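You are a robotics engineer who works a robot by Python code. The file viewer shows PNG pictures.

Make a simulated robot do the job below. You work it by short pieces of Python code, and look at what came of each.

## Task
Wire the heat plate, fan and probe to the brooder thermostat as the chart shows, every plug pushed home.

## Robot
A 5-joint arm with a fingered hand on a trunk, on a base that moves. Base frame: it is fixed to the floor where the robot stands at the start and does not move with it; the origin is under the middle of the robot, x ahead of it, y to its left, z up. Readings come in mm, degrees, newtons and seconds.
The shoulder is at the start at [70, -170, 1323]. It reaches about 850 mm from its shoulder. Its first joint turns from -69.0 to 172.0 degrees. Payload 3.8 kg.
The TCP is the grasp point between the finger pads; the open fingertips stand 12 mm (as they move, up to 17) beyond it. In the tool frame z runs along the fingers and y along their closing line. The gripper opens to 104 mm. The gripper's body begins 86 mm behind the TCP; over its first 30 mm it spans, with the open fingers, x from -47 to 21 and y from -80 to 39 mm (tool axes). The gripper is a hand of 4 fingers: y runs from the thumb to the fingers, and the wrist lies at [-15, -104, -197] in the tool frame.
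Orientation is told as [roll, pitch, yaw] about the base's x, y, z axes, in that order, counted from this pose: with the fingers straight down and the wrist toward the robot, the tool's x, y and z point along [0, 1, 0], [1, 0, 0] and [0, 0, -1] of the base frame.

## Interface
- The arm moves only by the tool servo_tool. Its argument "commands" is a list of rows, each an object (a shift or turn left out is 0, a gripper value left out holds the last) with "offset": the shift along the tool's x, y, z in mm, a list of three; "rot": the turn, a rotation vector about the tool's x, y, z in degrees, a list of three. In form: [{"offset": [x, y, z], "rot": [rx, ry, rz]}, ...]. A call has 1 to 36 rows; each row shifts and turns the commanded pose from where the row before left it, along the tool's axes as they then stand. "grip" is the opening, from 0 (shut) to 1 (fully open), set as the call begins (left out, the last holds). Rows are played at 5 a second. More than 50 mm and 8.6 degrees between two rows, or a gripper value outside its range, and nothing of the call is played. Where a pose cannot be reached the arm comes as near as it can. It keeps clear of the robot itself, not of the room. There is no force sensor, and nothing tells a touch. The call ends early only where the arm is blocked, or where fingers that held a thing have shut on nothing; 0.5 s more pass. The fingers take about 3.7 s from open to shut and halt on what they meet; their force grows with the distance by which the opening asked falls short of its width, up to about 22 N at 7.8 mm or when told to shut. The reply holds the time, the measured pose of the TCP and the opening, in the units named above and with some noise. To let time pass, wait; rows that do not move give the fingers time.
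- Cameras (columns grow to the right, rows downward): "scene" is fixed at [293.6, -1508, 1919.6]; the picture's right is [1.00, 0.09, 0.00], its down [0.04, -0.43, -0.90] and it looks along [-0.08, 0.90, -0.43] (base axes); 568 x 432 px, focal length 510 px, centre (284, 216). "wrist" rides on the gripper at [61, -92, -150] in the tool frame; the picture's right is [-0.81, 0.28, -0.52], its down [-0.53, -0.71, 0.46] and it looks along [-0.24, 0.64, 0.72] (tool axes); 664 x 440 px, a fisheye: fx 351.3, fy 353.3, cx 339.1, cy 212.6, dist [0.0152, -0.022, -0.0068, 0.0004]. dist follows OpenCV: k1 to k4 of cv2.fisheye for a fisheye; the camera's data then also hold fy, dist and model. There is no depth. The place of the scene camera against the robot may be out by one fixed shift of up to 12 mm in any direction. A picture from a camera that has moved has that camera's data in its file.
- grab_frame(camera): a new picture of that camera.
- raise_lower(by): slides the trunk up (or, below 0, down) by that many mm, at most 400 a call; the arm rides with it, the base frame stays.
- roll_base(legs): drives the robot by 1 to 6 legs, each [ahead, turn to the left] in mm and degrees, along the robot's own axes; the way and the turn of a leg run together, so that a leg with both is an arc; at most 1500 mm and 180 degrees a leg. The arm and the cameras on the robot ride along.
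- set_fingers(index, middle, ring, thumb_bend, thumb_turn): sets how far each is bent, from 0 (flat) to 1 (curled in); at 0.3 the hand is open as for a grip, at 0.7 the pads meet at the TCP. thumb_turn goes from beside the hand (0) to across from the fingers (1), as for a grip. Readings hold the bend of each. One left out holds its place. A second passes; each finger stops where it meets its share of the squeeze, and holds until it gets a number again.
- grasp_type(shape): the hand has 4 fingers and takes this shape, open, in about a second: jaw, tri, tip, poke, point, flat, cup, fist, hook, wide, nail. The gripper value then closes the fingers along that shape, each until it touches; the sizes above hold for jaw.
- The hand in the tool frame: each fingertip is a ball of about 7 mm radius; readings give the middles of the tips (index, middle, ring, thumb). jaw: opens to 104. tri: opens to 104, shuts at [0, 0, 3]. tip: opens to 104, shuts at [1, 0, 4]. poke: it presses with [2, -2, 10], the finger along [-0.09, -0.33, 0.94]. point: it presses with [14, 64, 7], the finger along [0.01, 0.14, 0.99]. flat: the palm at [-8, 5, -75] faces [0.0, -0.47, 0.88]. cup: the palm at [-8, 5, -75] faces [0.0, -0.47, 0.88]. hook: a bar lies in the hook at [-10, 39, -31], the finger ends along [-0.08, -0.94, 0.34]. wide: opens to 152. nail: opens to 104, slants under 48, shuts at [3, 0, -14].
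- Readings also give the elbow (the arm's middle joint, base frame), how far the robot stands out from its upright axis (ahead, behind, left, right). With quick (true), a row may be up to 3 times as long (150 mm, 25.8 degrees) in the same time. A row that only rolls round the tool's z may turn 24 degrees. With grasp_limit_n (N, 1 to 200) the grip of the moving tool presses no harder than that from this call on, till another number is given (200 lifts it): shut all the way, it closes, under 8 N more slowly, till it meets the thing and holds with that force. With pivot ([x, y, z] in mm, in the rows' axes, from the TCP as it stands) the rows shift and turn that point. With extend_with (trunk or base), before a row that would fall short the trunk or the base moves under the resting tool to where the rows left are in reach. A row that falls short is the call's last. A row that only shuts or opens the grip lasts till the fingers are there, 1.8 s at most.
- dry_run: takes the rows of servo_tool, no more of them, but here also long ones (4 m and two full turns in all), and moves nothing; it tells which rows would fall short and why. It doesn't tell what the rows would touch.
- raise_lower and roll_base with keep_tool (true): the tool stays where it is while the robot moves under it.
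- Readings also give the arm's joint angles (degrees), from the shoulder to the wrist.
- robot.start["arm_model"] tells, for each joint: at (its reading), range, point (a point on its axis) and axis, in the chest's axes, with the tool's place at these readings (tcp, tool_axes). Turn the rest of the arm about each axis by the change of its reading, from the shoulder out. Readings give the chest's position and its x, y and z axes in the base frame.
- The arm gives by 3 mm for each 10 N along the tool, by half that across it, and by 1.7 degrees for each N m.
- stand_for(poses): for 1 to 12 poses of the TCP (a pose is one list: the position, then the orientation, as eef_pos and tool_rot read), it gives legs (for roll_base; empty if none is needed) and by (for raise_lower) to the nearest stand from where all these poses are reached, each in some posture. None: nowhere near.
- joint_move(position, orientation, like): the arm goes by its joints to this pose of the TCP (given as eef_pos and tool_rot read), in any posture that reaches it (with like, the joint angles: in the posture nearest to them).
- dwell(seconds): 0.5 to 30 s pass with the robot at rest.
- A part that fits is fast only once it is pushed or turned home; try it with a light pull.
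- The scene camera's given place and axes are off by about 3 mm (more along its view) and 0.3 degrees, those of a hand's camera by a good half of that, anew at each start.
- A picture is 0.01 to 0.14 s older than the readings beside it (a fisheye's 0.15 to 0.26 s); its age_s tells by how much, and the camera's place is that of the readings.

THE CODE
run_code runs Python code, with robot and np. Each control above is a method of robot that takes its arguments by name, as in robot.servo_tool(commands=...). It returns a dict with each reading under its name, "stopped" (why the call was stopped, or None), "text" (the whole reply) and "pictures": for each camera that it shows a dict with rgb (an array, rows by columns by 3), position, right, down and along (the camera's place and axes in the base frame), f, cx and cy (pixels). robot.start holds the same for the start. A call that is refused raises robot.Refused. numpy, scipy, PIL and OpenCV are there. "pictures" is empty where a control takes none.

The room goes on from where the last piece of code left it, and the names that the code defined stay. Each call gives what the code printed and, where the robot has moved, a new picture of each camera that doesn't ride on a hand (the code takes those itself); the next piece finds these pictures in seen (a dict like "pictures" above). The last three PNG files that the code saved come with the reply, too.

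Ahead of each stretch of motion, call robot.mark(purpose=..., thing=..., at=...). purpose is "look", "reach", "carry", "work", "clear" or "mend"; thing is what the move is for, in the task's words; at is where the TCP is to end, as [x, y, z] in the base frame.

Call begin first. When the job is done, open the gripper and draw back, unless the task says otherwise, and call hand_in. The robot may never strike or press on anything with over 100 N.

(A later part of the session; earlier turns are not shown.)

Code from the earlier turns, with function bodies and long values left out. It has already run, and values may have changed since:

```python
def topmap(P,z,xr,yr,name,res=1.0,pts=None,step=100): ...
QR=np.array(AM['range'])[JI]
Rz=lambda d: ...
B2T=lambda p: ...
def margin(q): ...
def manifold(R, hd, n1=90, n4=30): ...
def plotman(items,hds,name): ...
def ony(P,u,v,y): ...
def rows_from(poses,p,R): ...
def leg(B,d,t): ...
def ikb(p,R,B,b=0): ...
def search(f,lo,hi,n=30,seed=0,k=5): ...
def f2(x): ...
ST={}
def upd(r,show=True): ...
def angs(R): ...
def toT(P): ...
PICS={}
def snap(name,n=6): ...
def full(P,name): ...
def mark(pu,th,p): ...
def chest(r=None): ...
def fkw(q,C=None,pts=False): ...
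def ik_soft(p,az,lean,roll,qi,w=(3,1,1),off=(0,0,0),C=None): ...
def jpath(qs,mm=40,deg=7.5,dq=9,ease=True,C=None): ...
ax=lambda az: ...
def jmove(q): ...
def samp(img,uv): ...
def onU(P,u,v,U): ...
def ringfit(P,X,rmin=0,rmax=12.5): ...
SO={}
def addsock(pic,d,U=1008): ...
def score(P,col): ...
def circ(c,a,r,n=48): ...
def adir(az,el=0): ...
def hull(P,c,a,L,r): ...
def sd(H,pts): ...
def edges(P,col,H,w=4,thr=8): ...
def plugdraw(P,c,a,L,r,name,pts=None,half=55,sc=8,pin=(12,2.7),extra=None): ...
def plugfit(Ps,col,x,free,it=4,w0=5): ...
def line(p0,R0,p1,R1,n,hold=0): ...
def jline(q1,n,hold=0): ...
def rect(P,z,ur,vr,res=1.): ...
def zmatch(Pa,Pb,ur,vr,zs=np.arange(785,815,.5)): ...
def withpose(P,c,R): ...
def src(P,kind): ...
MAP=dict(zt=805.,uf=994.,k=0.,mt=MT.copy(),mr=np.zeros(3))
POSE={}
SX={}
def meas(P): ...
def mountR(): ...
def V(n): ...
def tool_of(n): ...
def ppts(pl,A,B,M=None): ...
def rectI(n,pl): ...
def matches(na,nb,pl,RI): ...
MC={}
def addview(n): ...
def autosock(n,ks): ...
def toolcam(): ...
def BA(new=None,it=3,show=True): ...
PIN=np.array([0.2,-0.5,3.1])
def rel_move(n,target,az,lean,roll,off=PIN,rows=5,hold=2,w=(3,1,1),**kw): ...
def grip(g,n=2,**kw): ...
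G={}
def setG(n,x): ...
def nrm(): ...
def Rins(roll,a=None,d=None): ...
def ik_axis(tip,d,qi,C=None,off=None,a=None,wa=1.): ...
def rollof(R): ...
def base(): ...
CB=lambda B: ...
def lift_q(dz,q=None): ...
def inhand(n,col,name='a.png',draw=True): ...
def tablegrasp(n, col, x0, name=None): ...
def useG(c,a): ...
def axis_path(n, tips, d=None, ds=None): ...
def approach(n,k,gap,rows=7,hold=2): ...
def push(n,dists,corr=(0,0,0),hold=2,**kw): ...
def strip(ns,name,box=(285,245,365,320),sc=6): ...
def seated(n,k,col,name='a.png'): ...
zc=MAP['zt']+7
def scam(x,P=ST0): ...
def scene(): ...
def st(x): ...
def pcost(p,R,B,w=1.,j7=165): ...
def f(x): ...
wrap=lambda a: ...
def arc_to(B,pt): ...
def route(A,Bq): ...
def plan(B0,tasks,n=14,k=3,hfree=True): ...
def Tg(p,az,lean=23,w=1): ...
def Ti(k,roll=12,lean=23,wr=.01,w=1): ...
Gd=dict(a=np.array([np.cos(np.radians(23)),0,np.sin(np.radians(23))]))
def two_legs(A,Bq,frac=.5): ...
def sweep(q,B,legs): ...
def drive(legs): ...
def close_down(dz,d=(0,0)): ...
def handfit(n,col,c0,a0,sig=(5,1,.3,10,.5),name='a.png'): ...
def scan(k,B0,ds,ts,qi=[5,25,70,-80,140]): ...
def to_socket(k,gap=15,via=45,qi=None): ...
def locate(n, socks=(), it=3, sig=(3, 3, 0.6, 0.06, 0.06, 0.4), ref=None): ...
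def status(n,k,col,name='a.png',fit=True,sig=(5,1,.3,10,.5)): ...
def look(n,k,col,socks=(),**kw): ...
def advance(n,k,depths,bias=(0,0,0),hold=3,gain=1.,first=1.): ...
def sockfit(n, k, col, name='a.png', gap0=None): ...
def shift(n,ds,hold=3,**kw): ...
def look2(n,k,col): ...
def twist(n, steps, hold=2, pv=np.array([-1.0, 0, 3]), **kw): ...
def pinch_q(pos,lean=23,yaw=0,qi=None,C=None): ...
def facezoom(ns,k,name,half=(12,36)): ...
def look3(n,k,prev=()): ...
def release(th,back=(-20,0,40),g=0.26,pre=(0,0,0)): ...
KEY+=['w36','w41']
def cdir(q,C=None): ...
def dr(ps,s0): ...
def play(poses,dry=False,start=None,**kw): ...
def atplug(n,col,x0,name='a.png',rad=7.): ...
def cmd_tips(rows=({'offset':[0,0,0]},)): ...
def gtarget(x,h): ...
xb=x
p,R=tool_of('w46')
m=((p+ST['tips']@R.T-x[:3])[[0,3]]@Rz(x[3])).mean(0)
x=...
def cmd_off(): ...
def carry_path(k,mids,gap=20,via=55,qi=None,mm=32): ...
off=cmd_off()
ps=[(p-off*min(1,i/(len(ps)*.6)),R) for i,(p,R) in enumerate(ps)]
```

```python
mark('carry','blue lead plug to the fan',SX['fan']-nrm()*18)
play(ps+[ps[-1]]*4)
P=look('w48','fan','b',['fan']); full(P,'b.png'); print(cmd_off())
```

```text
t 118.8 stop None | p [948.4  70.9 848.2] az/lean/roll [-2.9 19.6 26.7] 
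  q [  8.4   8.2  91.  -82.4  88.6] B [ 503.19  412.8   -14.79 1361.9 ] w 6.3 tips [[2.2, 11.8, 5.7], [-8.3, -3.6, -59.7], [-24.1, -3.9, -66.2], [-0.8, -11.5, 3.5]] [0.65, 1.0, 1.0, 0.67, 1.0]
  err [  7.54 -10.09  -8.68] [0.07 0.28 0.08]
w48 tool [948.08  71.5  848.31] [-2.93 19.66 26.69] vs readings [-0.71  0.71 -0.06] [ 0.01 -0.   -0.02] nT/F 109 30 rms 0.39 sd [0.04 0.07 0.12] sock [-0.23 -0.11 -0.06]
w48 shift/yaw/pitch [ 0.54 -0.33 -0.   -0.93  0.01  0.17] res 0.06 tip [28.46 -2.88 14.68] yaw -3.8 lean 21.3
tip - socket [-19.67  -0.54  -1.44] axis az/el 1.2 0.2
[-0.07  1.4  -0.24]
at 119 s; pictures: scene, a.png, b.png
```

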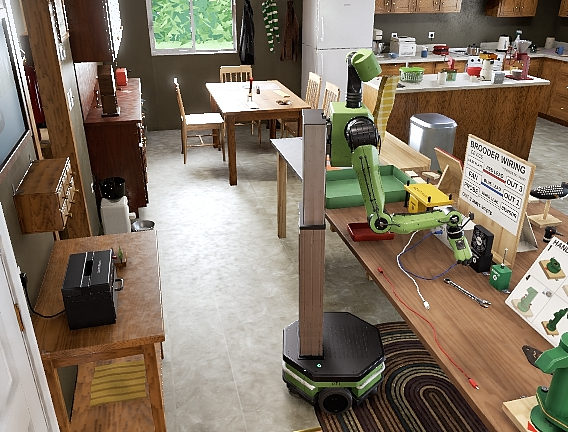

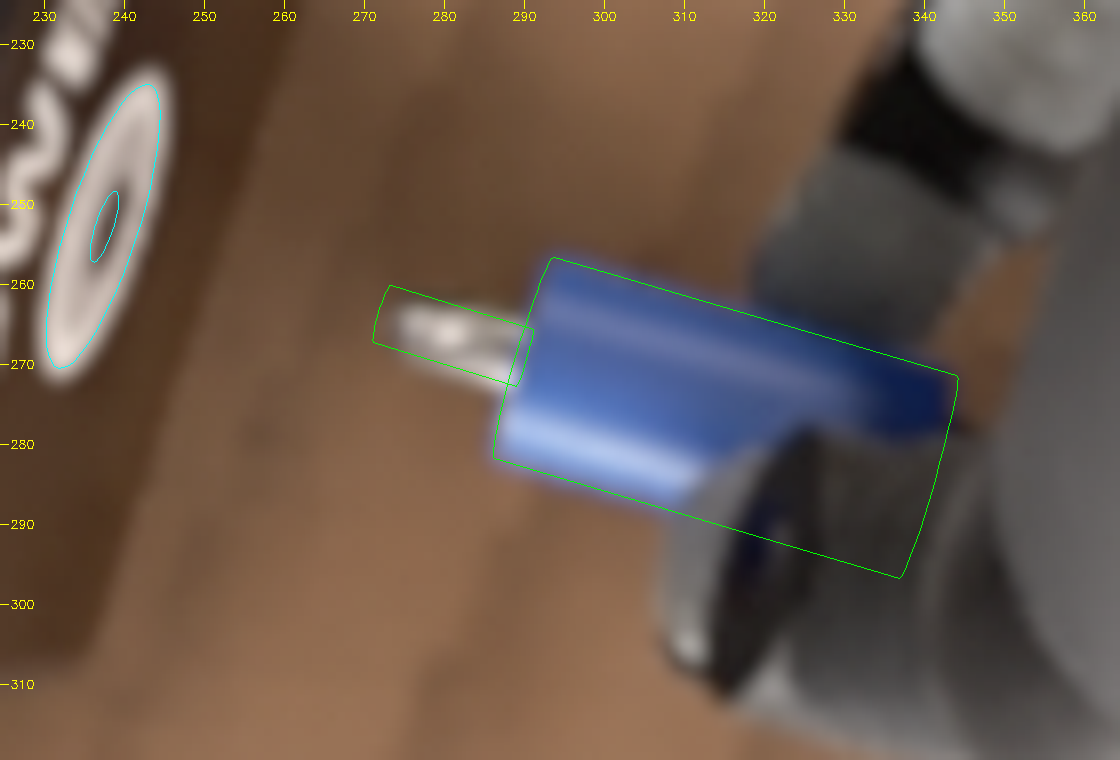

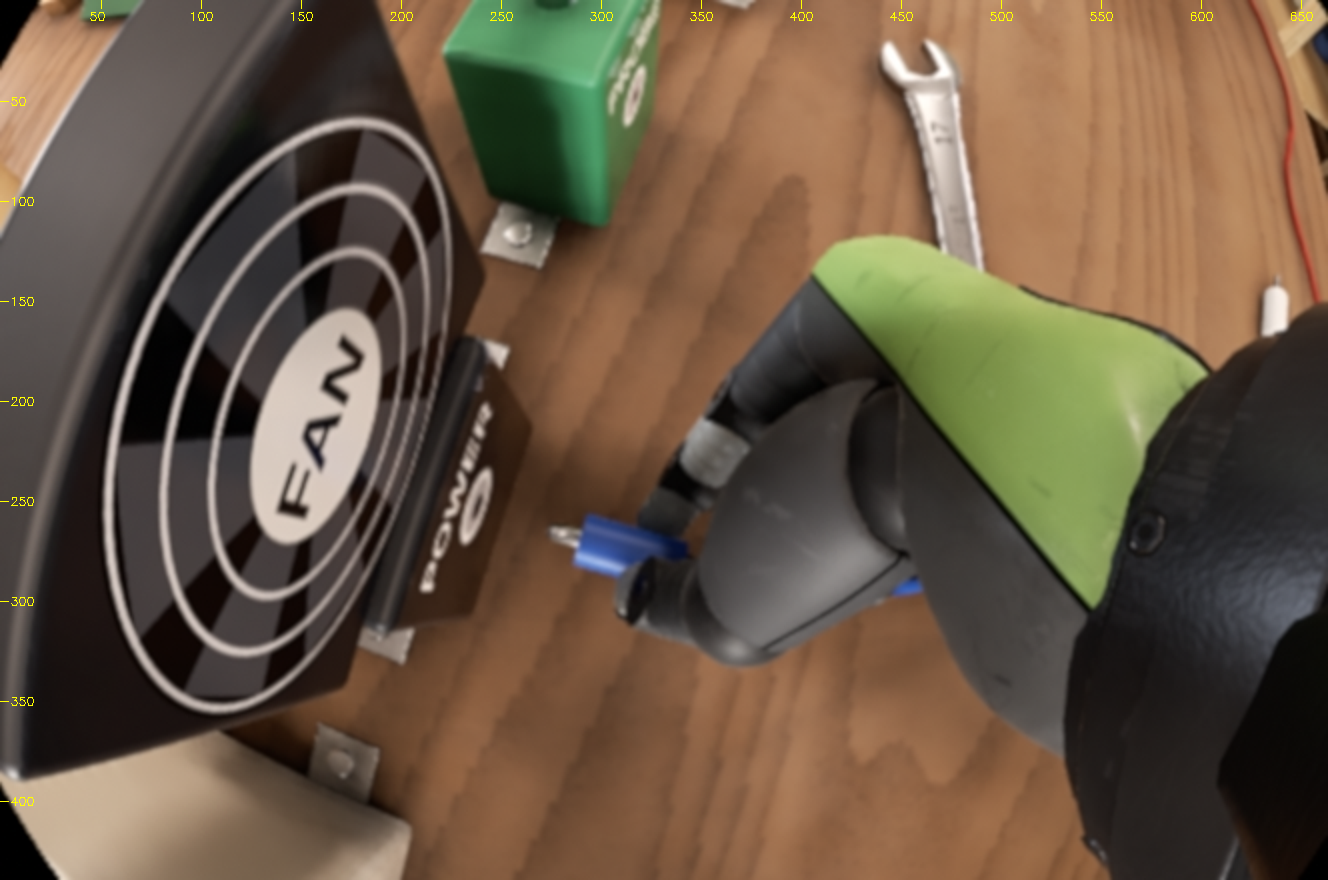

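```python
def rebuild(extra,obs):
    for n,ks in obs.items():
        for k in ks: SO[k][n]=ringfit(V(n),SX[k],rmax=11.5)
    for n in extra:
        if n not in KEY: KEY.append(n)
    for n in list(POSE):
        if n not in KEY+['w0']: PICS[n]['pose']=POSE.pop(n)
    BA([n for n in KEY if not any(n in k for k in MC)] or [extra[-1]],it=2); MAP.pop('RI',None)
xg=x.copy(); rebuild(['w47','w48'],{'w48':['fan','probe']})
tablegrasp('w47','b',xg); status('w48','fan','b')
mark('work','blue lead plug into the fan',SX['fan']-nrm()*18)
advance('w48','fan',[-15,-9,-4.5,-2],first=.5)
P=look('w49','fan','b',['fan'])
```

```text
matches 2804 rms 0.30 sock rms 0.20 map [ 801.23  998.71   -7.3    58.82  -91.92 -149.     -0.13   -0.01    0.08] sd [0.55 0.3  0.65 0.23 0.24 0.49 0.02 0.02 0.03]
{'sens': [998.0, 399.9, 846.2], 'o1': [998.3, 339.9, 846.2], 'o2': [998.8, 279.9, 846.3], 'o3': [999.2, 220.0, 846.3], 'hp': [995.6, 619.1, 846.3], 'probe': [1001.5, -64.9, 846.2], 'fan': [1000.3, 75.1, 846.3]}
  w25 tool [949.21 395.57 848.31] [ 0.82 23.29 22.08] vs readings [ 1.16 -0.42  0.25] [-0.01  0.   -0.01] nT/nF 151 138
  w36 tool [972.04 333.12 875.42] [-2.46 22.24 11.53] vs readings [-0.04  0.14 -0.03] [-0.   -0.02 -0.06] nT/nF 203 2
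  w41 tool [958.56 327.59 897.91] [-4.85 24.84 11.79] vs readings [-0.71 -0.62 -0.57] [ 0.05 -0.01 -0.05] nT/nF 205 73
  w42 tool [ 732.42 -138.26  853.87] [-70.63  24.85  11.7 ] vs readings [-0.18  0.2   0.05] [0.01 0.01 0.04] nT/nF 95 0
  w47 tool [ 686.75 -212.97  812.44] [-104.21   21.3     1.36] vs readings [-0.79  0.28 -0.24] [0.02 0.01 0.01] nT/nF 48 0
  w48 tool [948.68  71.6  848.41] [-2.91 19.65 26.7 ] vs readings [-0.11  0.81  0.03] [ 0.02  0.   -0.  ] nT/nF 131 30
w47 shift/yaw/pitch [ 0.11  0.05  0.   -0.16 -0.   -0.06] res 0.12 tip [27.82 -1.59 15.41] yaw -2.8 lean 21.4
w48 shift/yaw/pitch [ 0.54 -0.31 -0.01 -1.02  0.01  0.17] res 0.06 tip [28.28 -2.46 15.58] yaw -3.8 lean 21.3
tip - socket [-19.54  -0.58  -1.44] axis az/el 1.3 0.2
q end [ 11.45   7.46  87.39 -82.03  88.28] roll 27.4
t 120.3 stop None | p [965.54  72.92 850.6 ] az/lean/roll [-2.9 19.7 27.6] 
  q [ 11.2   7.3  87.7 -82.   88.5] B [ 503.22  412.89  -14.79 1361.9 ] w 6.4 tips [[2.2, 11.8, 5.7], [-8.3, -3.6, -59.7], [-24.1, -3.9, -66.2], [2.4, -11.4, 3.2]] [0.65, 1.0, 1.0, 0.67, 1.0]
  err [-1.12  1.71  0.23] [ 0.2  -0.09  0.04]
w49 tool [965.56  73.11 849.42] [-2.98 19.72 27.54] vs readings [-0.12  0.28 -0.8 ] [-0.05  0.01  0.02] nT/F 151 0 rms 0.28 sd [0.08 0.1  0.15] sock [0.11 0.1  0.01]
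w49 shift/yaw/pitch [ 0.6  -0.29 -0.01 -0.96  0.02  0.18] res 0.06 tip [28.34 -2.41 15.6 ] yaw -3.8 lean 21.3
tip - socket [-2.58  0.89 -0.34] axis az/el 1.1 0.3
at 120 s; pictures: scene, a.png
```

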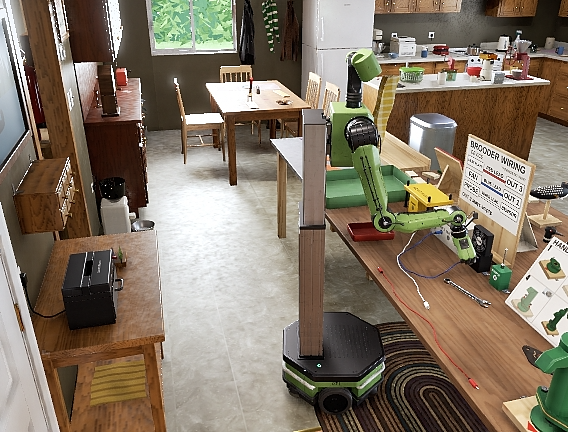

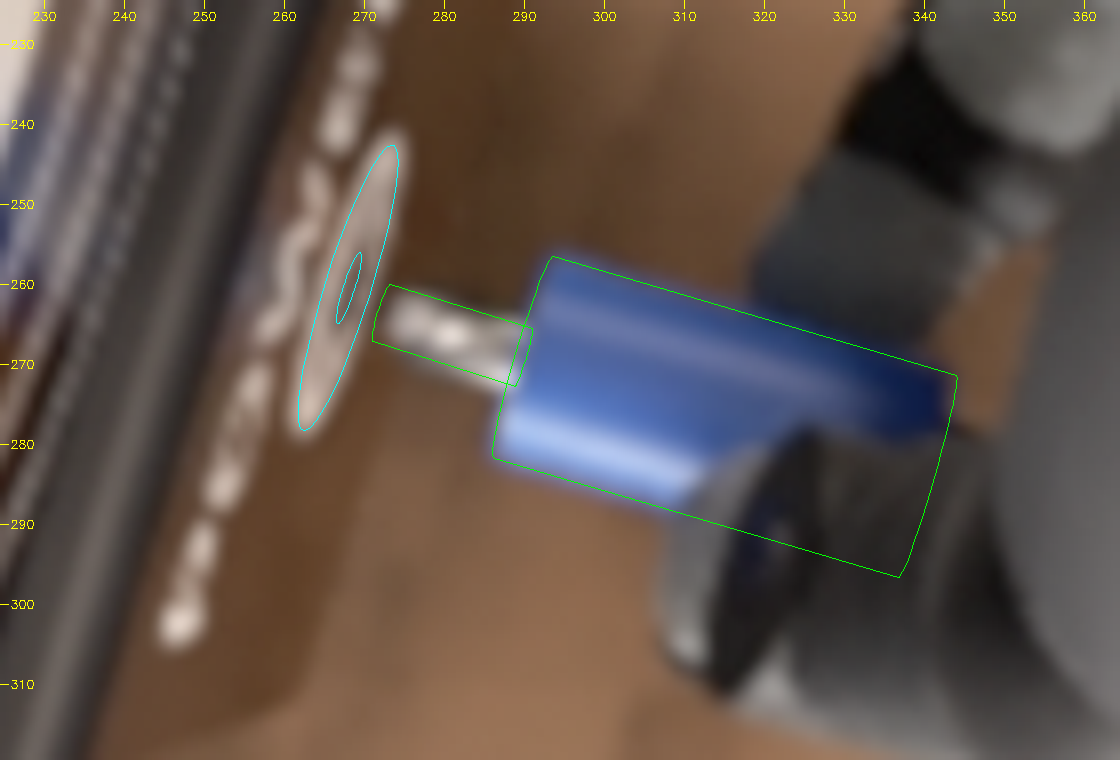

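```python
twist('w49',[(1,-.8,.2,0),(3,-.8,.2,0),(5.5,-.8,.2,0),(8,-.5,.3,0),(10.5,-.2,.5,-.5),(13,.1,.7,-1),(15,.4,.9,-1.5)],hold=3)
P=look3('w50','fan',['w49']); sockfit('w50','fan','b','b.png');
```

```text
q end [ 14.32   6.65  83.89 -82.44  89.55]
t 122.4 stop None | p [976.46  73.21 850.7 ] az/lean/roll [-5.  18.2 28.7] 
  q [ 14.3   6.8  83.9 -83.2  89.2] B [ 500.32  413.39  -14.82 1362.8 ] w 5.3 tips [[0.4, 12.0, 4.3], [-8.3, -3.6, -59.7], [-24.1, -3.9, -66.2], [-0.8, -10.4, 1.5]] [0.65, 1.0, 1.0, 0.67, 1.0]
  err [-4.73 -0.39 -0.43] [-0.04  0.65  0.13]
w50 tool [976.27  73.   850.15] [-4.95 18.12 28.76] vs readings [ 0.69 -0.11 -0.94] [ 0.02 -0.    0.01] nT/F 149 0 rms 0.28 sd [0.1  0.16 0.18] sock []
tips [-23.04 -10.8   -5.43] [-23.45   7.84   7.35] mid [-23.25  -1.48   0.96]
w50 fan gap 4.5 az -0.0 lateral 0.03
at 122 s; pictures: scene, a.png, b.png
```

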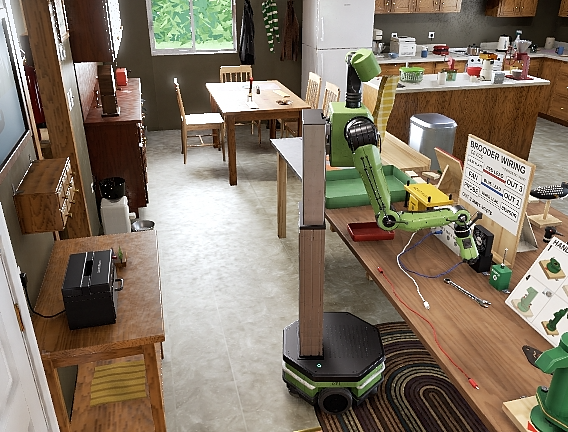

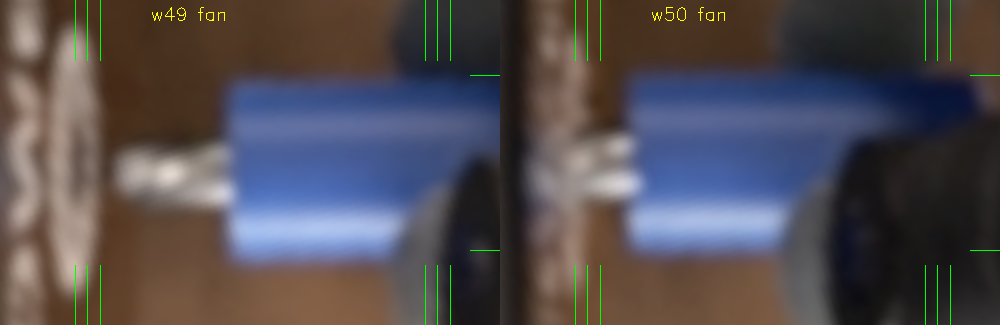

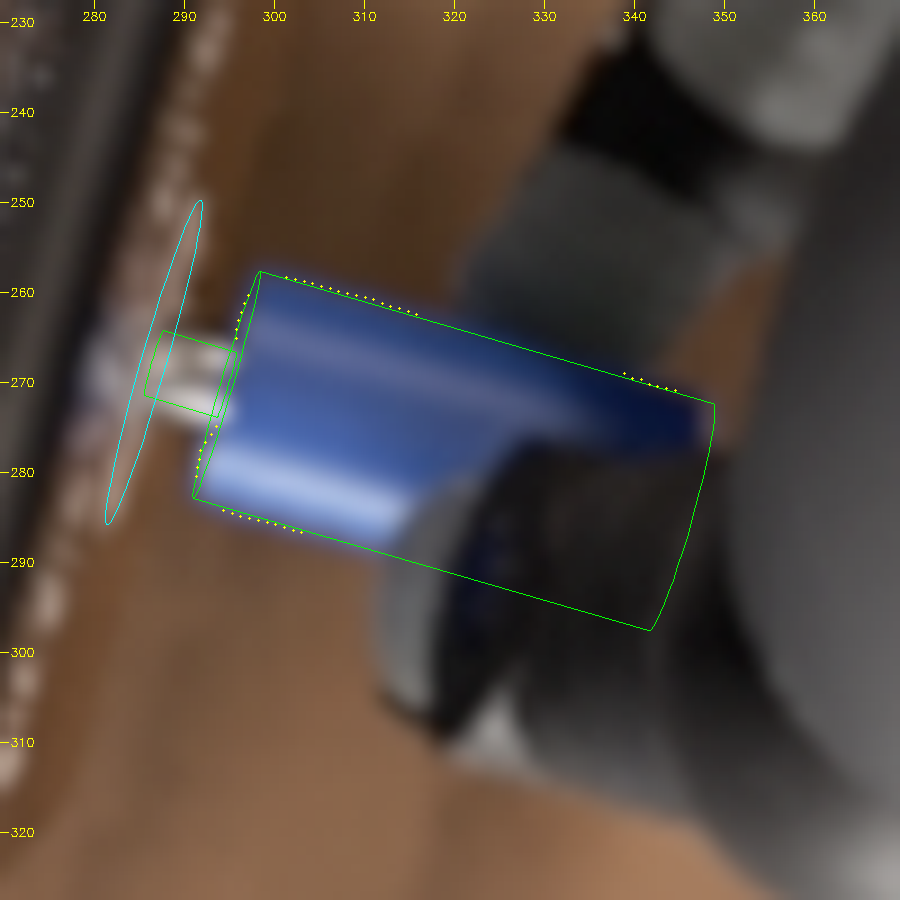

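```python
twist('w50',[(2.5,.4,0,0),(5,.8,0,0),(7.5,1.2,0,0),(10,1.5,0,0),(12,1.7,0,0)],hold=3)
P=look3('w51','fan',['w50'])
```

```text
q end [ 16.38   6.22  81.01 -82.56  89.12]
t 124.1 stop None | p [984.89  72.47 850.1 ] az/lean/roll [-5.  17.9 29.3] 
  q [ 16.2   6.4  81.3 -82.8  89. ] B [ 499.28  411.63  -14.82 1362.1 ] w 5.3 tips [[-0.1, 12.0, 5.3], [-8.3, -3.6, -59.7], [-24.1, -3.9, -66.2], [-5.3, -9.0, 1.2]] [0.64, 1.0, 1.0, 0.67, 1.0]
  err [-2.48 -2.41 -1.43] [-0.05  0.1   0.11]
w51 tool [983.65  73.39 850.34] [-5.08 17.83 29.24] vs readings [-0.97  0.76 -0.13] [-0.02  0.04 -0.01] nT/F 152 0 rms 0.28 sd [0.09 0.16 0.18] sock []
tips [-15.82  -9.77  -6.29] [-20.47   7.91   5.98] mid [-18.15  -0.93  -0.15]
at 124 s; pictures: scene, a.png
```

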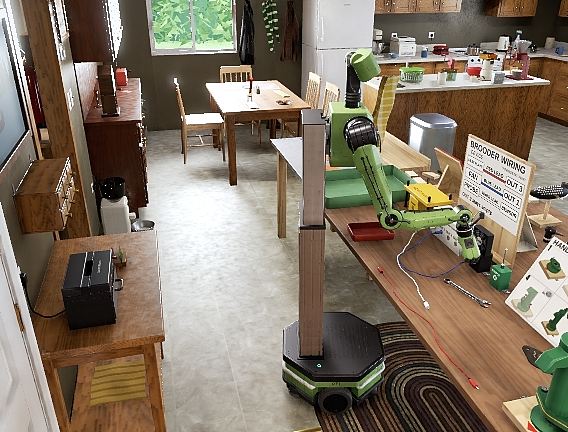

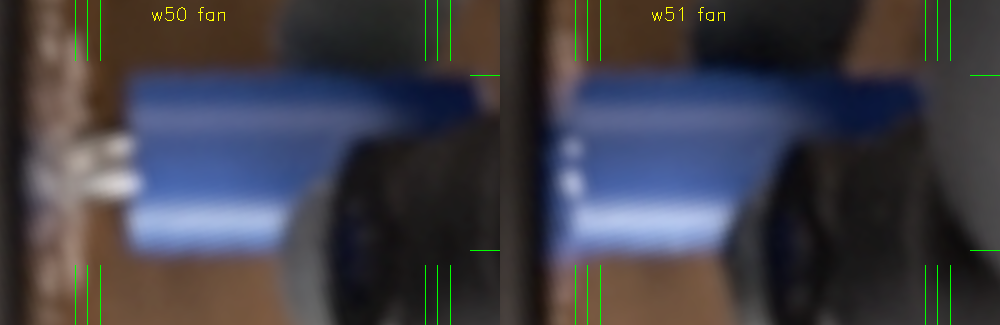

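```python
twist('w51',[(1.5,.6,.3,0),(3,1,.6,0)],hold=3)
P=look3('w52','fan',['w51'])
```

```text
q end [ 16.71   6.22  80.71 -82.77  89.  ]
t 125.2 stop None | p [986.83  72.85 851.6 ] az/lean/roll [-5.5 17.6 29.5] 
  q [ 16.6   6.3  81.  -83.2  89.3] B [ 499.39  411.06  -14.81 1362.1 ] w 5.2 tips [[-0.1, 12.0, 5.3], [-8.3, -3.6, -59.7], [-24.1, -3.9, -66.2], [-5.7, -8.1, 1.6]] [0.64, 1.0, 1.0, 0.68, 1.0]
  err [-1.27 -0.02 -0.56] [ 0.13  0.24 -0.31]
w52 tool [986.14  73.38 851.33] [-5.51 17.54 29.47] vs readings [-0.14  0.84 -0.3 ] [0.01 0.05 0.  ] nT/F 149 0 rms 0.28 sd [0.1  0.17 0.18] sock []
tips [-13.41  -9.74  -5.33] [-18.24   7.4    6.16] mid [-15.83  -1.17   0.41]
at 125 s; pictures: scene, a.png
```

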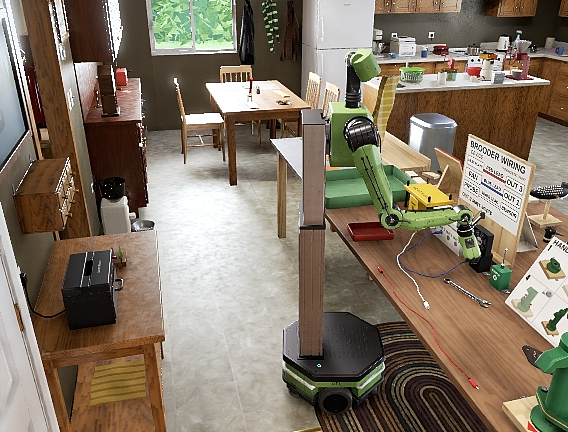

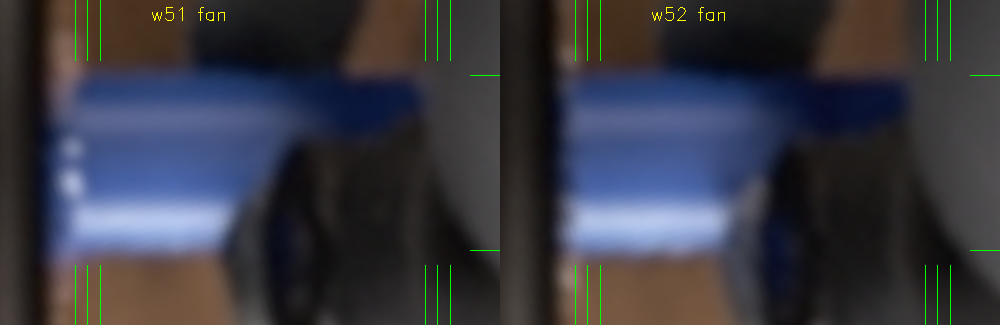

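```python
twist('w52',[(-4,-.8,0,0),(-8.5,-1.7,0,0),(-12,-2.4,0,0),(-14,-2.6,-.2,0)],hold=3)
P=look3('w53','fan',['w52']); print(cmd_off())
```

```text
q end [ 14.19   7.03  84.3  -83.88  89.37]
t 126.7 stop None | p [983.98  72.9  852.  ] az/lean/roll [-4.7 18.8 28.8] 
  q [ 14.8   6.7  83.5 -82.7  89.4] B [ 503.14  411.76  -14.76 1361.6 ] w 5.2 tips [[1.1, 11.7, 4.8], [-8.3, -3.6, -59.7], [-24.1, -3.9, -66.2], [-4.0, -9.5, 2.0]] [0.65, 1.0, 1.0, 0.67, 1.0]
  err [11.27  3.3  -0.22] [ 0.04 -0.96  0.21]
w53 tool [983.33  72.86 851.75] [-4.72 18.73 28.78] vs readings [ 0.12  0.36 -0.2 ] [ 0.01 -0.    0.02] nT/F 152 0 rms 0.28 sd [0.09 0.16 0.18] sock []
tips [-15.06 -10.63  -3.9 ] [-19.28   7.88   7.2 ] mid [-17.17  -1.38   1.65]
[-0.39  1.39 -0.59]
at 127 s; pictures: scene, a.png
```

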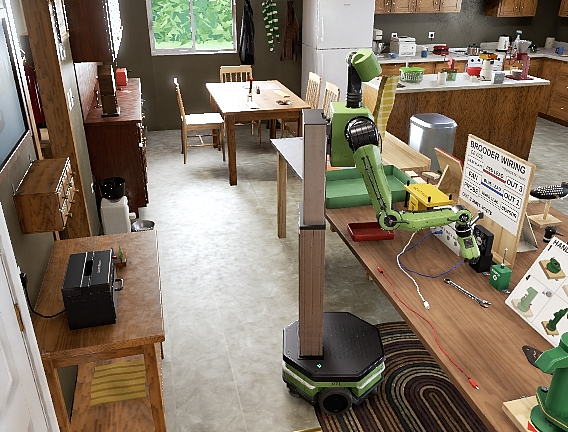

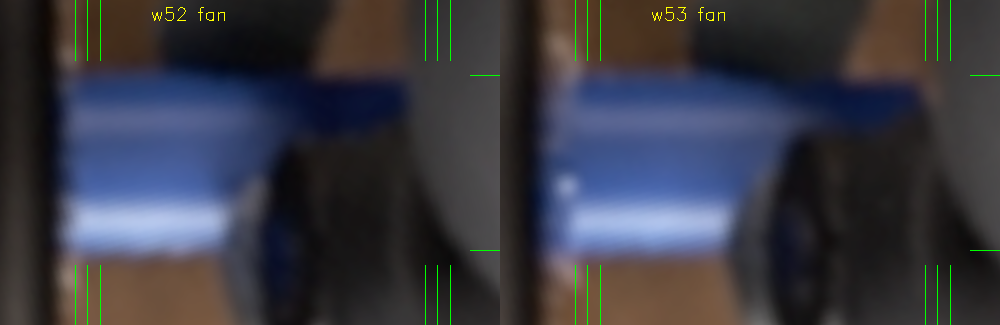

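```python
release('blue lead plug',back=(-32,-38,45),pre=(1.2,0,0))
P=look3('w54','fan',['w53']); full(P,'b.png')
S1=scene(); topmap(S1,zc-3,(550,1020),(-560,450),'c.png',.8,step=50)
B0=base(); print(B0,ST['q']); wp2=np.array([680,-116,809.])
aw=Gd['a']; tw=np.array([1.5,0,2.5])+33*aw
for h in (1362,1400,1440):
  for d,t in ((0,0),(0,3),(0,6),(0,9),(-40,5),(-40,8),(-80,10)):
        A=leg(B0,d,t); A[3]=h; C=CB(leg(A,-10,0)); q=ik_soft(wp2,-103.5,22,1,[20,30,45,-97,165],C=C,w=(3,.5,1.5),off=PIN); p,R=fkw(q,C)
        qi,e=ik_axis(SX['probe']+20*nrm(),nrm(),[10,25,70,-70,90],C,off=tw,a=aw)
        print(h,d,t,q.round(),angs(R).round(1),round(np.linalg.norm(p+R@PIN-wp2),1),'| probe',qi.round(),round(e,1),round(rollof(fkw(qi,C)[1])))
```

```text
t 129.4 stop None | p [950.77  36.99 897.2 ] az/lean/roll [-6.4 18.3 23.8] 
  q [ 11.9  11.9  95.6 -91.6  90.1] B [ 503.09  412.83  -14.79 1361.3 ] w 26.1 tips [[0.1, 21.0, 4.6], [-8.7, -3.4, -47.7], [-25.6, -7.3, -56.7], [0.0, -21.0, 2.6]] [0.58, 0.93, 0.95, 0.6, 1.0]
  err [0.05 3.3  0.5 ] [0.11 0.12 0.19]
w54 tool [949.6   36.15 896.27] [-6.42 18.25 23.8 ] vs readings [-0.66 -0.07 -0.44] [-0.03 -0.01 -0.01] nT/F 147 12 rms 0.28 sd [0.05 0.13 0.15] sock []
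tips [-51.11 -56.44  37.49] [-47.62 -18.92  56.14] mid [-49.36 -37.68  46.82]
[ 521.52  408.57  -14.79 1361.3 ] [ 11.9  11.9  95.6 -91.6  90.1]
1362 0 0 [  32.   27.   25. -112.  153.] [-104.1    1.1  -18.5] 0.5 | probe [ 17.  18.  74. -66.  83.] 0.0 14
1362 0 3 [  30.   28.   24. -112.  155.] [-104.3    4.   -20.9] 0.6 | probe [ 14.  21.  76. -66.  87.] 0.0 12
1362 0 6 [  28.   30.   23. -112.  158.] [-104.6    7.3  -23.1] 0.6 | probe [ 11.  24.  79. -66.  91.] 0.0 11
1362 0 9 [  26.   31.   23. -112.  160.] [-105.1   11.   -25.1] 0.7 | probe [  8.  27.  81. -66.  95.] 0.0 9
1362 -40 5 [  26.   28.   35. -112.  163.] [-104.8   12.7  -14.3] 0.8 | probe [ 21.  21.  67. -63.  86.] 0.0 13
1362 -40 8 [  25.   29.   34. -112.  166.] [-105.1   15.7  -16.5] 0.8 | probe [ 17.  24.  69. -64.  90.] 0.0 11
1362 -80 10 [  20.   29.   44. -110.  171.] [-102.1   21.5   -8.6] 0.1 | probe [ 24.  24.  58. -60.  89.] 0.0 12
1400 0 0 [  10.   25.   59. -107.  171.] [-102.7   18.8   -2.3] 0.0 | probe [ 19.  17.  64. -59.  83.] 0.0 15
1400 0 3 [  10.   26.   55. -108.  171.] [-101.9   19.6   -6.4] 0.1 | probe [ 16.  20.  67. -59.  87.] 0.0 14
1400 0 6 [  11.   27.   51. -108.  171.] [-101.3   20.4  -10.4] 0.1 | probe [ 13.  23.  70. -59.  90.] 0.0 12
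1400 0 9 [  11.   28.   46. -108.  171.] [-101.1   21.3  -14.4] 0.2 | probe [  9.  25.  72. -59.  94.] 0.0 11
1400 -40 5 [  17.   26.   46. -104.  171.] [-102.4   19.3   -5. ] 0.1 | probe [ 23.  20.  56. -55.  86.] 0.0 14
1400 -40 8 [  18.   28.   41. -104.  171.] [-102.    20.    -8.8] 0.1 | probe [ 19.  23.  59. -56.  90.] 0.0 12
1400 -80 10 [ 26.  28.  28. -98. 171.] [-103.    19.2   -6.2] 0.1 | probe [ 28.  23.  46. -51.  88.] 0.0 13
1440 0 0 [ 14.  23.  46. -96. 171.] [-103.1   17.3   -0.5] 0.0 | probe [ 22.  16.  52. -49.  83.] 0.0 17
1440 0 3 [ 15.  24.  41. -96. 171.] [-102.5   17.9   -4.3] 0.1 | probe [ 19.  18.  55. -50.  86.] 0.0 15
1440 0 6 [ 16.  26.  35. -96. 171.] [-102.2   18.5   -8. ] 0.1 | probe [ 15.  21.  58. -50.  90.] 0.0 14
1440 0 9 [ 20.  27.  25. -93. 171.] [-102.9   18.9  -11.4] 0.2 | probe [ 12.  23.  60. -51.  93.] 0.0 12
1440 -40 5 [ 23.  25.  29. -90. 171.] [-103.1   17.4   -2.2] 0.1 | probe [ 27.  19.  41. -45.  85.] 0.0 16
1440 -40 8 [ 26.  26.  19. -88. 171.] [-103.5   17.7   -5.1] 0.1 | probe [ 23.  21.  45. -46.  88.] 0.0 14
1440 -80 10 [ 35.  28.   3. -75. 171.] [-103.5   17.1    1. ] 0.0 | probe [ 37.  21.  20. -35.  86.] 0.0 15
at 129 s; pictures: scene, a.png, b.png, c.png
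```

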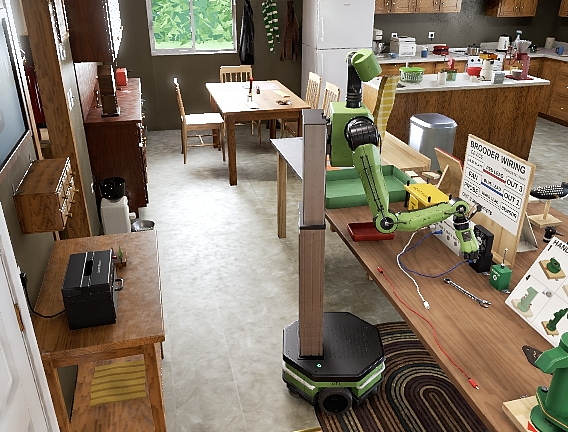

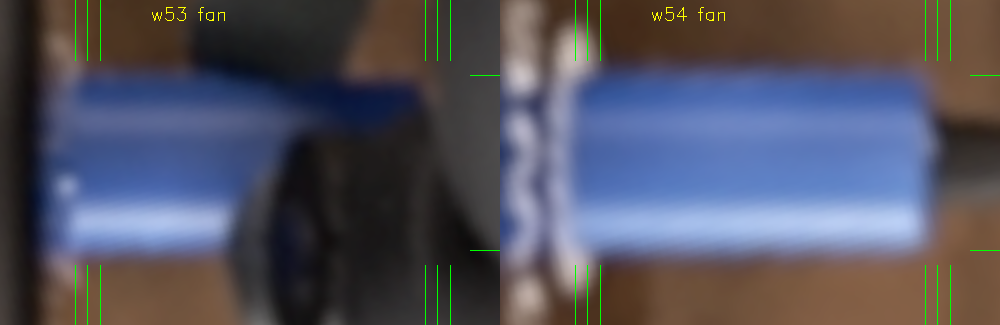

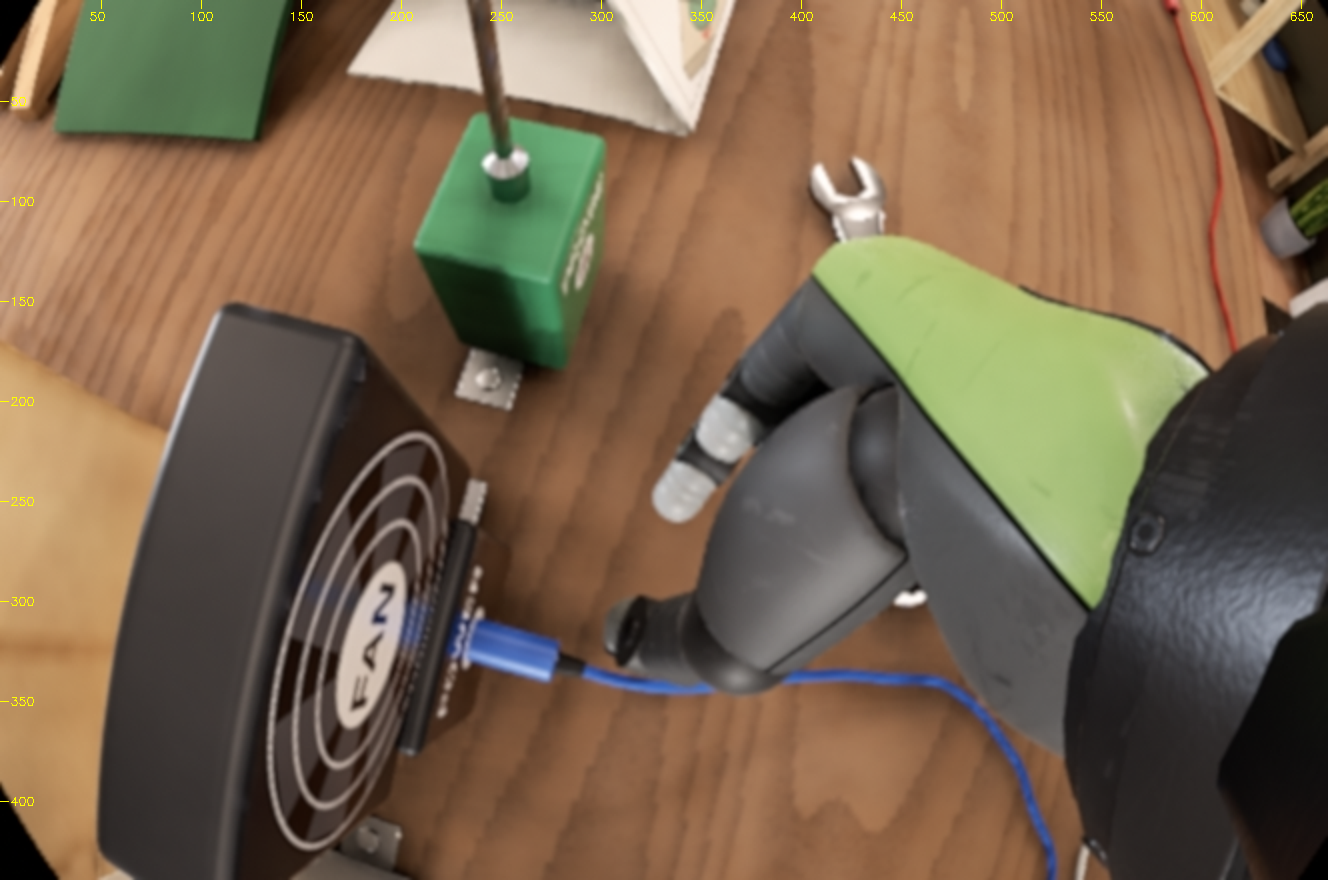

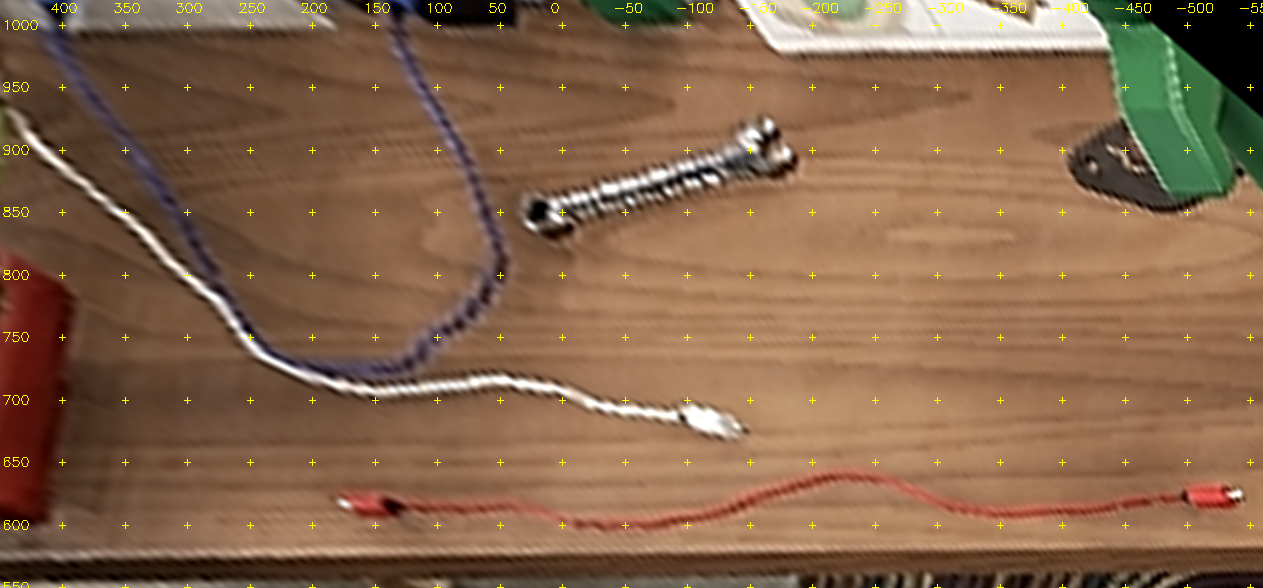

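```python
xw=plugfit([V('w36'),V('w41'),V('w48')],'w',[679,-121,MAP['zt']+7,-102,0,28.4,7.2],[0,1,3],w0=2.5)[0]; print(xw)
QR[4,1]=169.5; c,Rc=chest()
for dh in (35,45,55,65,75):
    C=(c+Rc[:,2]*dh,Rc); q=ik_soft(gtarget(xw,7.3),xw[3],20,1,[14,24,50,-100,165],C=C,w=(1.5,.5,1.5),off=PIN); p,R=fkw(q,C)
    q2=ik_soft(gtarget(xw,27),*angs(R),q,C=C,w=(1,1,1),off=PIN)
    qi,e=ik_axis(SX['probe']+20*nrm(),nrm(),[10,25,70,-70,90],C,off=tw,a=aw)
    print(dh,q.round(1),angs(R).round(1),q2.round(),angs(fkw(q2,C)[1]).round(1),'| probe',qi.round(),round(rollof(fkw(qi,C)[1])))
```

```text
[ 679.58 -121.32  808.23 -101.17    0.     28.4     7.2 ]
35 [   8.7   24.9   61.5 -106.1  168.5] [-99.5  17.8  -0.7] [   7.   26.   67. -111.  168.] [-99.1  18.6  -1.4] | probe [ 20.  17.  62. -58.  83.] 16
45 [   9.6   24.5   58.4 -103.8  168.5] [-99.7  17.4  -0.5] [   8.   25.   64. -108.  168.] [-99.4  18.1  -1.1] | probe [ 21.  16.  59. -56.  83.] 16
55 [  10.7   24.1   55.1 -101.3  168.5] [-100.    16.9   -0.2] [   9.   25.   61. -106.  168.] [-99.6  17.7  -0.8] | probe [ 21.  16.  56. -54.  83.] 16
65 [ 11.8  23.7  51.5 -98.7 168.5] [-100.2   16.5    0.2] [  10.   24.   58. -104.  168.] [-99.9  17.3  -0.6] | probe [ 22.  16.  53. -51.  82.] 17
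75 [ 13.1  23.4  47.6 -95.9 168.5] [-100.6   16.1    0.5] [  11.   24.   55. -101.  168.] [-100.1   16.9   -0.3] | probe [ 23.  15.  49. -49.  82.] 17
at 129 s; pictures: none, as the robot has not moved
```

```python
G['pin']=14; mark('reach','white lead, other plug',gtarget(xw,10))
upd(robot.raise_lower(by=48))
qg=ik_soft(gtarget(xw,7.3),xw[3],20,1,[14,24,50,-100,165],w=(1.5,.5,1.5),off=PIN); qa=ik_soft(gtarget(xw,27),*angs(fkw(qg)[1]),qg,w=(1,1,1),off=PIN)
Q,ps=jpath([ST['q'],qa],mm=38,dq=9,deg=8); print([(p+R@PIN).round().tolist() for p,R in ps])
assert min((p+R@PIN)[2] for p,R in ps)>824
if play(ps+[ps[-1]]*4,grip=.24): x=atplug('w55','w',xw,rad=7.2); print(cmd_off())
```

```text
t 130.6 stop None | p [951.26  35.97 945.4 ] az/lean/roll [-6.4 18.3 23.9] 
  q [ 12.   11.8  95.3 -91.4  90. ] B [ 502.37  413.19  -14.8  1410.3 ] w 26.1 tips [[0.1, 21.0, 4.6], [-8.7, -3.4, -47.7], [-25.6, -7.3, -56.7], [0.0, -21.0, 2.6]] [0.58, 0.93, 0.95, 0.6, 1.0]
[[945.0, 32.0, 934.0], [930.0, 19.0, 918.0], [913.0, 7.0, 903.0], [896.0, -6.0, 889.0], [877.0, -19.0, 876.0], [857.0, -32.0, 865.0], [836.0, -44.0, 855.0], [814.0, -57.0, 846.0], [791.0, -69.0, 839.0], [767.0, -81.0, 834.0], [743.0, -92.0, 830.0], [718.0, -102.0, 828.0], [693.0, -111.0, 828.0], [681.0, -116.0, 828.0]]
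tilt used 0.3
t 134.2 stop None | p [ 675.44 -113.82  834.9 ] az/lean/roll [-99.3  18.6  -1.1] 
  q [   7.1   25.5   65.2 -108.4  169. ] B [ 502.21  413.04  -14.79 1410.2 ] w 23.7 tips [[0.3, 20.1, 5.0], [-8.7, -3.4, -47.7], [-25.6, -7.3, -56.7], [0.5, -20.2, 3.0]] [0.59, 0.93, 0.95, 0.6, 1.0]
  err [-4.95  0.9   3.78] [-0.59  0.2   0.18]
w55 tool [ 673.89 -113.99  833.87] [-99.08  18.59  -1.04] vs readings [-1.53  0.42 -1.11] [0.08 0.02 0.19] nT/F 59 0 rms 0.25 sd [0.14 0.2  0.24] sock []
plug [ 679.94 -121.23  808.23 -100.15    0.     28.4     7.26] tips rel [[ -3.81 -27.37  21.36]
 [ -5.01  12.94  22.59]]
[ 5.31 -0.43 -3.85]
at 134 s; pictures: scene, a.png
```

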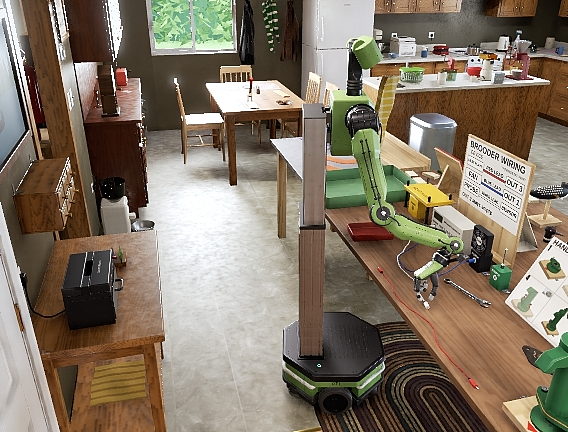

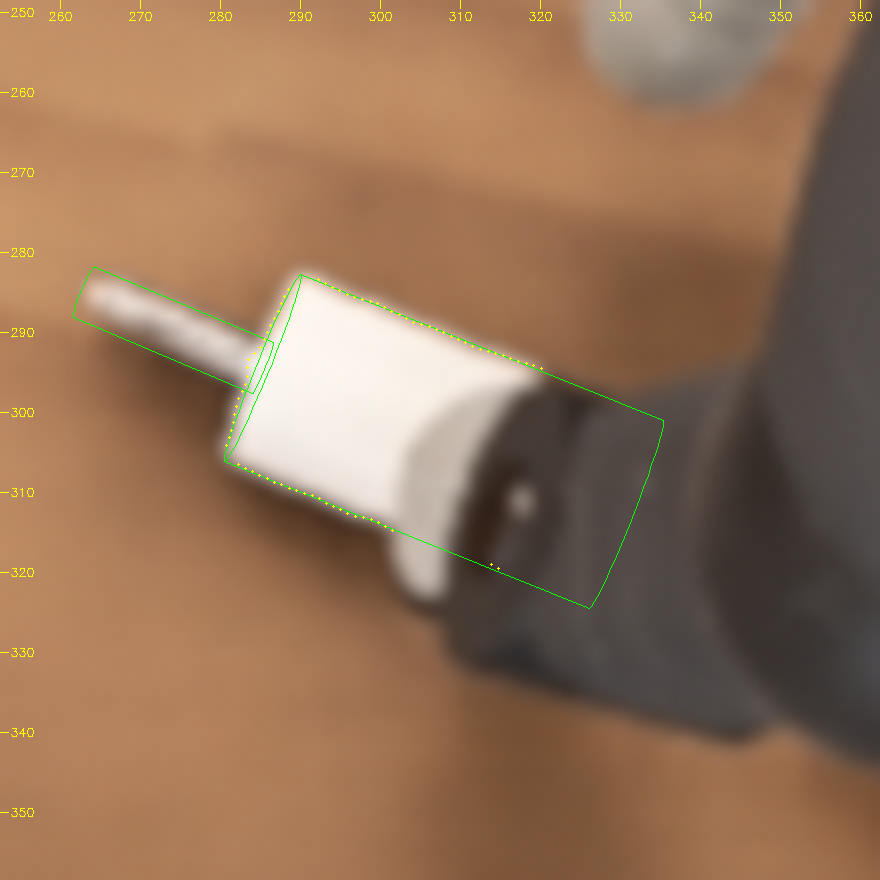

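```python
xw=x; QR[4,1]=170.3
def grasp_at(n0,n1,n2,col,x0,az,lean,w,rad=7.):
    rel_move(n0,gtarget(x0,7.0),az,lean,1,rows=4,hold=4,w=w)
    x=atplug(n1,col,x0,name='b.png',rad=rad); p,R=tool_of(n1); m=((p+ST['tips']@R.T-x[:3])[[0,3]]@Rz(x[3])).mean(0); print('mid',m)
    if abs(m[1])<2 and -8<m[0]<-3 and m[2]<1.3:
        close_down(float(np.clip(m[2]+1,0,2.5))); x=atplug(n2,col,x,rad=rad); tablegrasp(n2,col,x); useG(G['c0'],G['a0'])
    return x
xg=grasp_at('w55','w56','w57','w',xw,xw[3]-1,19,(1.5,.5,1.5),rad=7.2)
```

```text
delta [  6.76  -0.6  -22.76] q [  10.25   24.31   57.07 -102.81  169.3 ] [-100.4    17.65    0.06]
t 135.9 stop None | p [ 682.41 -113.62  813.6 ] az/lean/roll [-100.2   17.6   -0.1] 
  q [  10.    24.3   57.7 -103.1  169.3] B [ 502.28  413.23  -14.8  1410.2 ] w 23.7 tips [[0.3, 20.1, 5.0], [-8.7, -3.4, -47.7], [-25.6, -7.3, -56.7], [0.5, -20.2, 3.0]] [0.59, 0.93, 0.95, 0.6, 1.0]
  err [0.01 1.53 1.33] [0.07 0.15 0.2 ]
w56 tool [ 681.44 -114.36  812.93] [-100.2    17.63    0.03] vs readings [-0.72 -0.28 -0.14] [-0.01 -0.    0.02] nT/F 60 0 rms 0.22 sd [0.13 0.2  0.22] sock []
plug [ 679.79 -121.34  808.23 -100.13    0.     28.4     7.28] tips rel [[ -5.39 -19.71   0.02]
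 [ -5.75  20.59   2.01]]
mid [-5.57  0.44  1.02]
t 137.4 stop None | p [ 684.72 -115.18  811.8 ] az/lean/roll [-100.2   17.6    0.2] 
  q [  10.4   24.3   57.  -102.7  169.2] B [ 502.13  413.7   -14.79 1410.2 ] w 6.4 tips [[1.4, 10.2, 4.3], [-8.4, -4.7, -51.9], [-25.5, -7.7, -61.0], [0.0, -11.8, 2.7]] [0.67, 0.96, 0.98, 0.66, 1.0]
  err [ 2.15 -0.91  0.56] [-0.01 -0.02  0.11]
w57 tool [ 683.06 -115.16  812.19] [-100.25   17.61    0.23] vs readings [-0.95 -0.36  0.13] [-0.01  0.    0.03] nT/F 59 0 rms 0.23 sd [0.13 0.2  0.22] sock []
plug [ 681.95 -122.    808.23  -99.37    0.     28.4     5.85] tips rel [[ -4.44 -10.25   0.25]
 [ -5.93  11.77   1.44]]
w57 shift/yaw/pitch [-0.02  0.09 -0.   -0.34  0.    0.05] res 0.10 tip [32.12 -2.33 14.36] yaw -1.5 lean 17.6
at 137 s; pictures: scene, b.png, a.png
```

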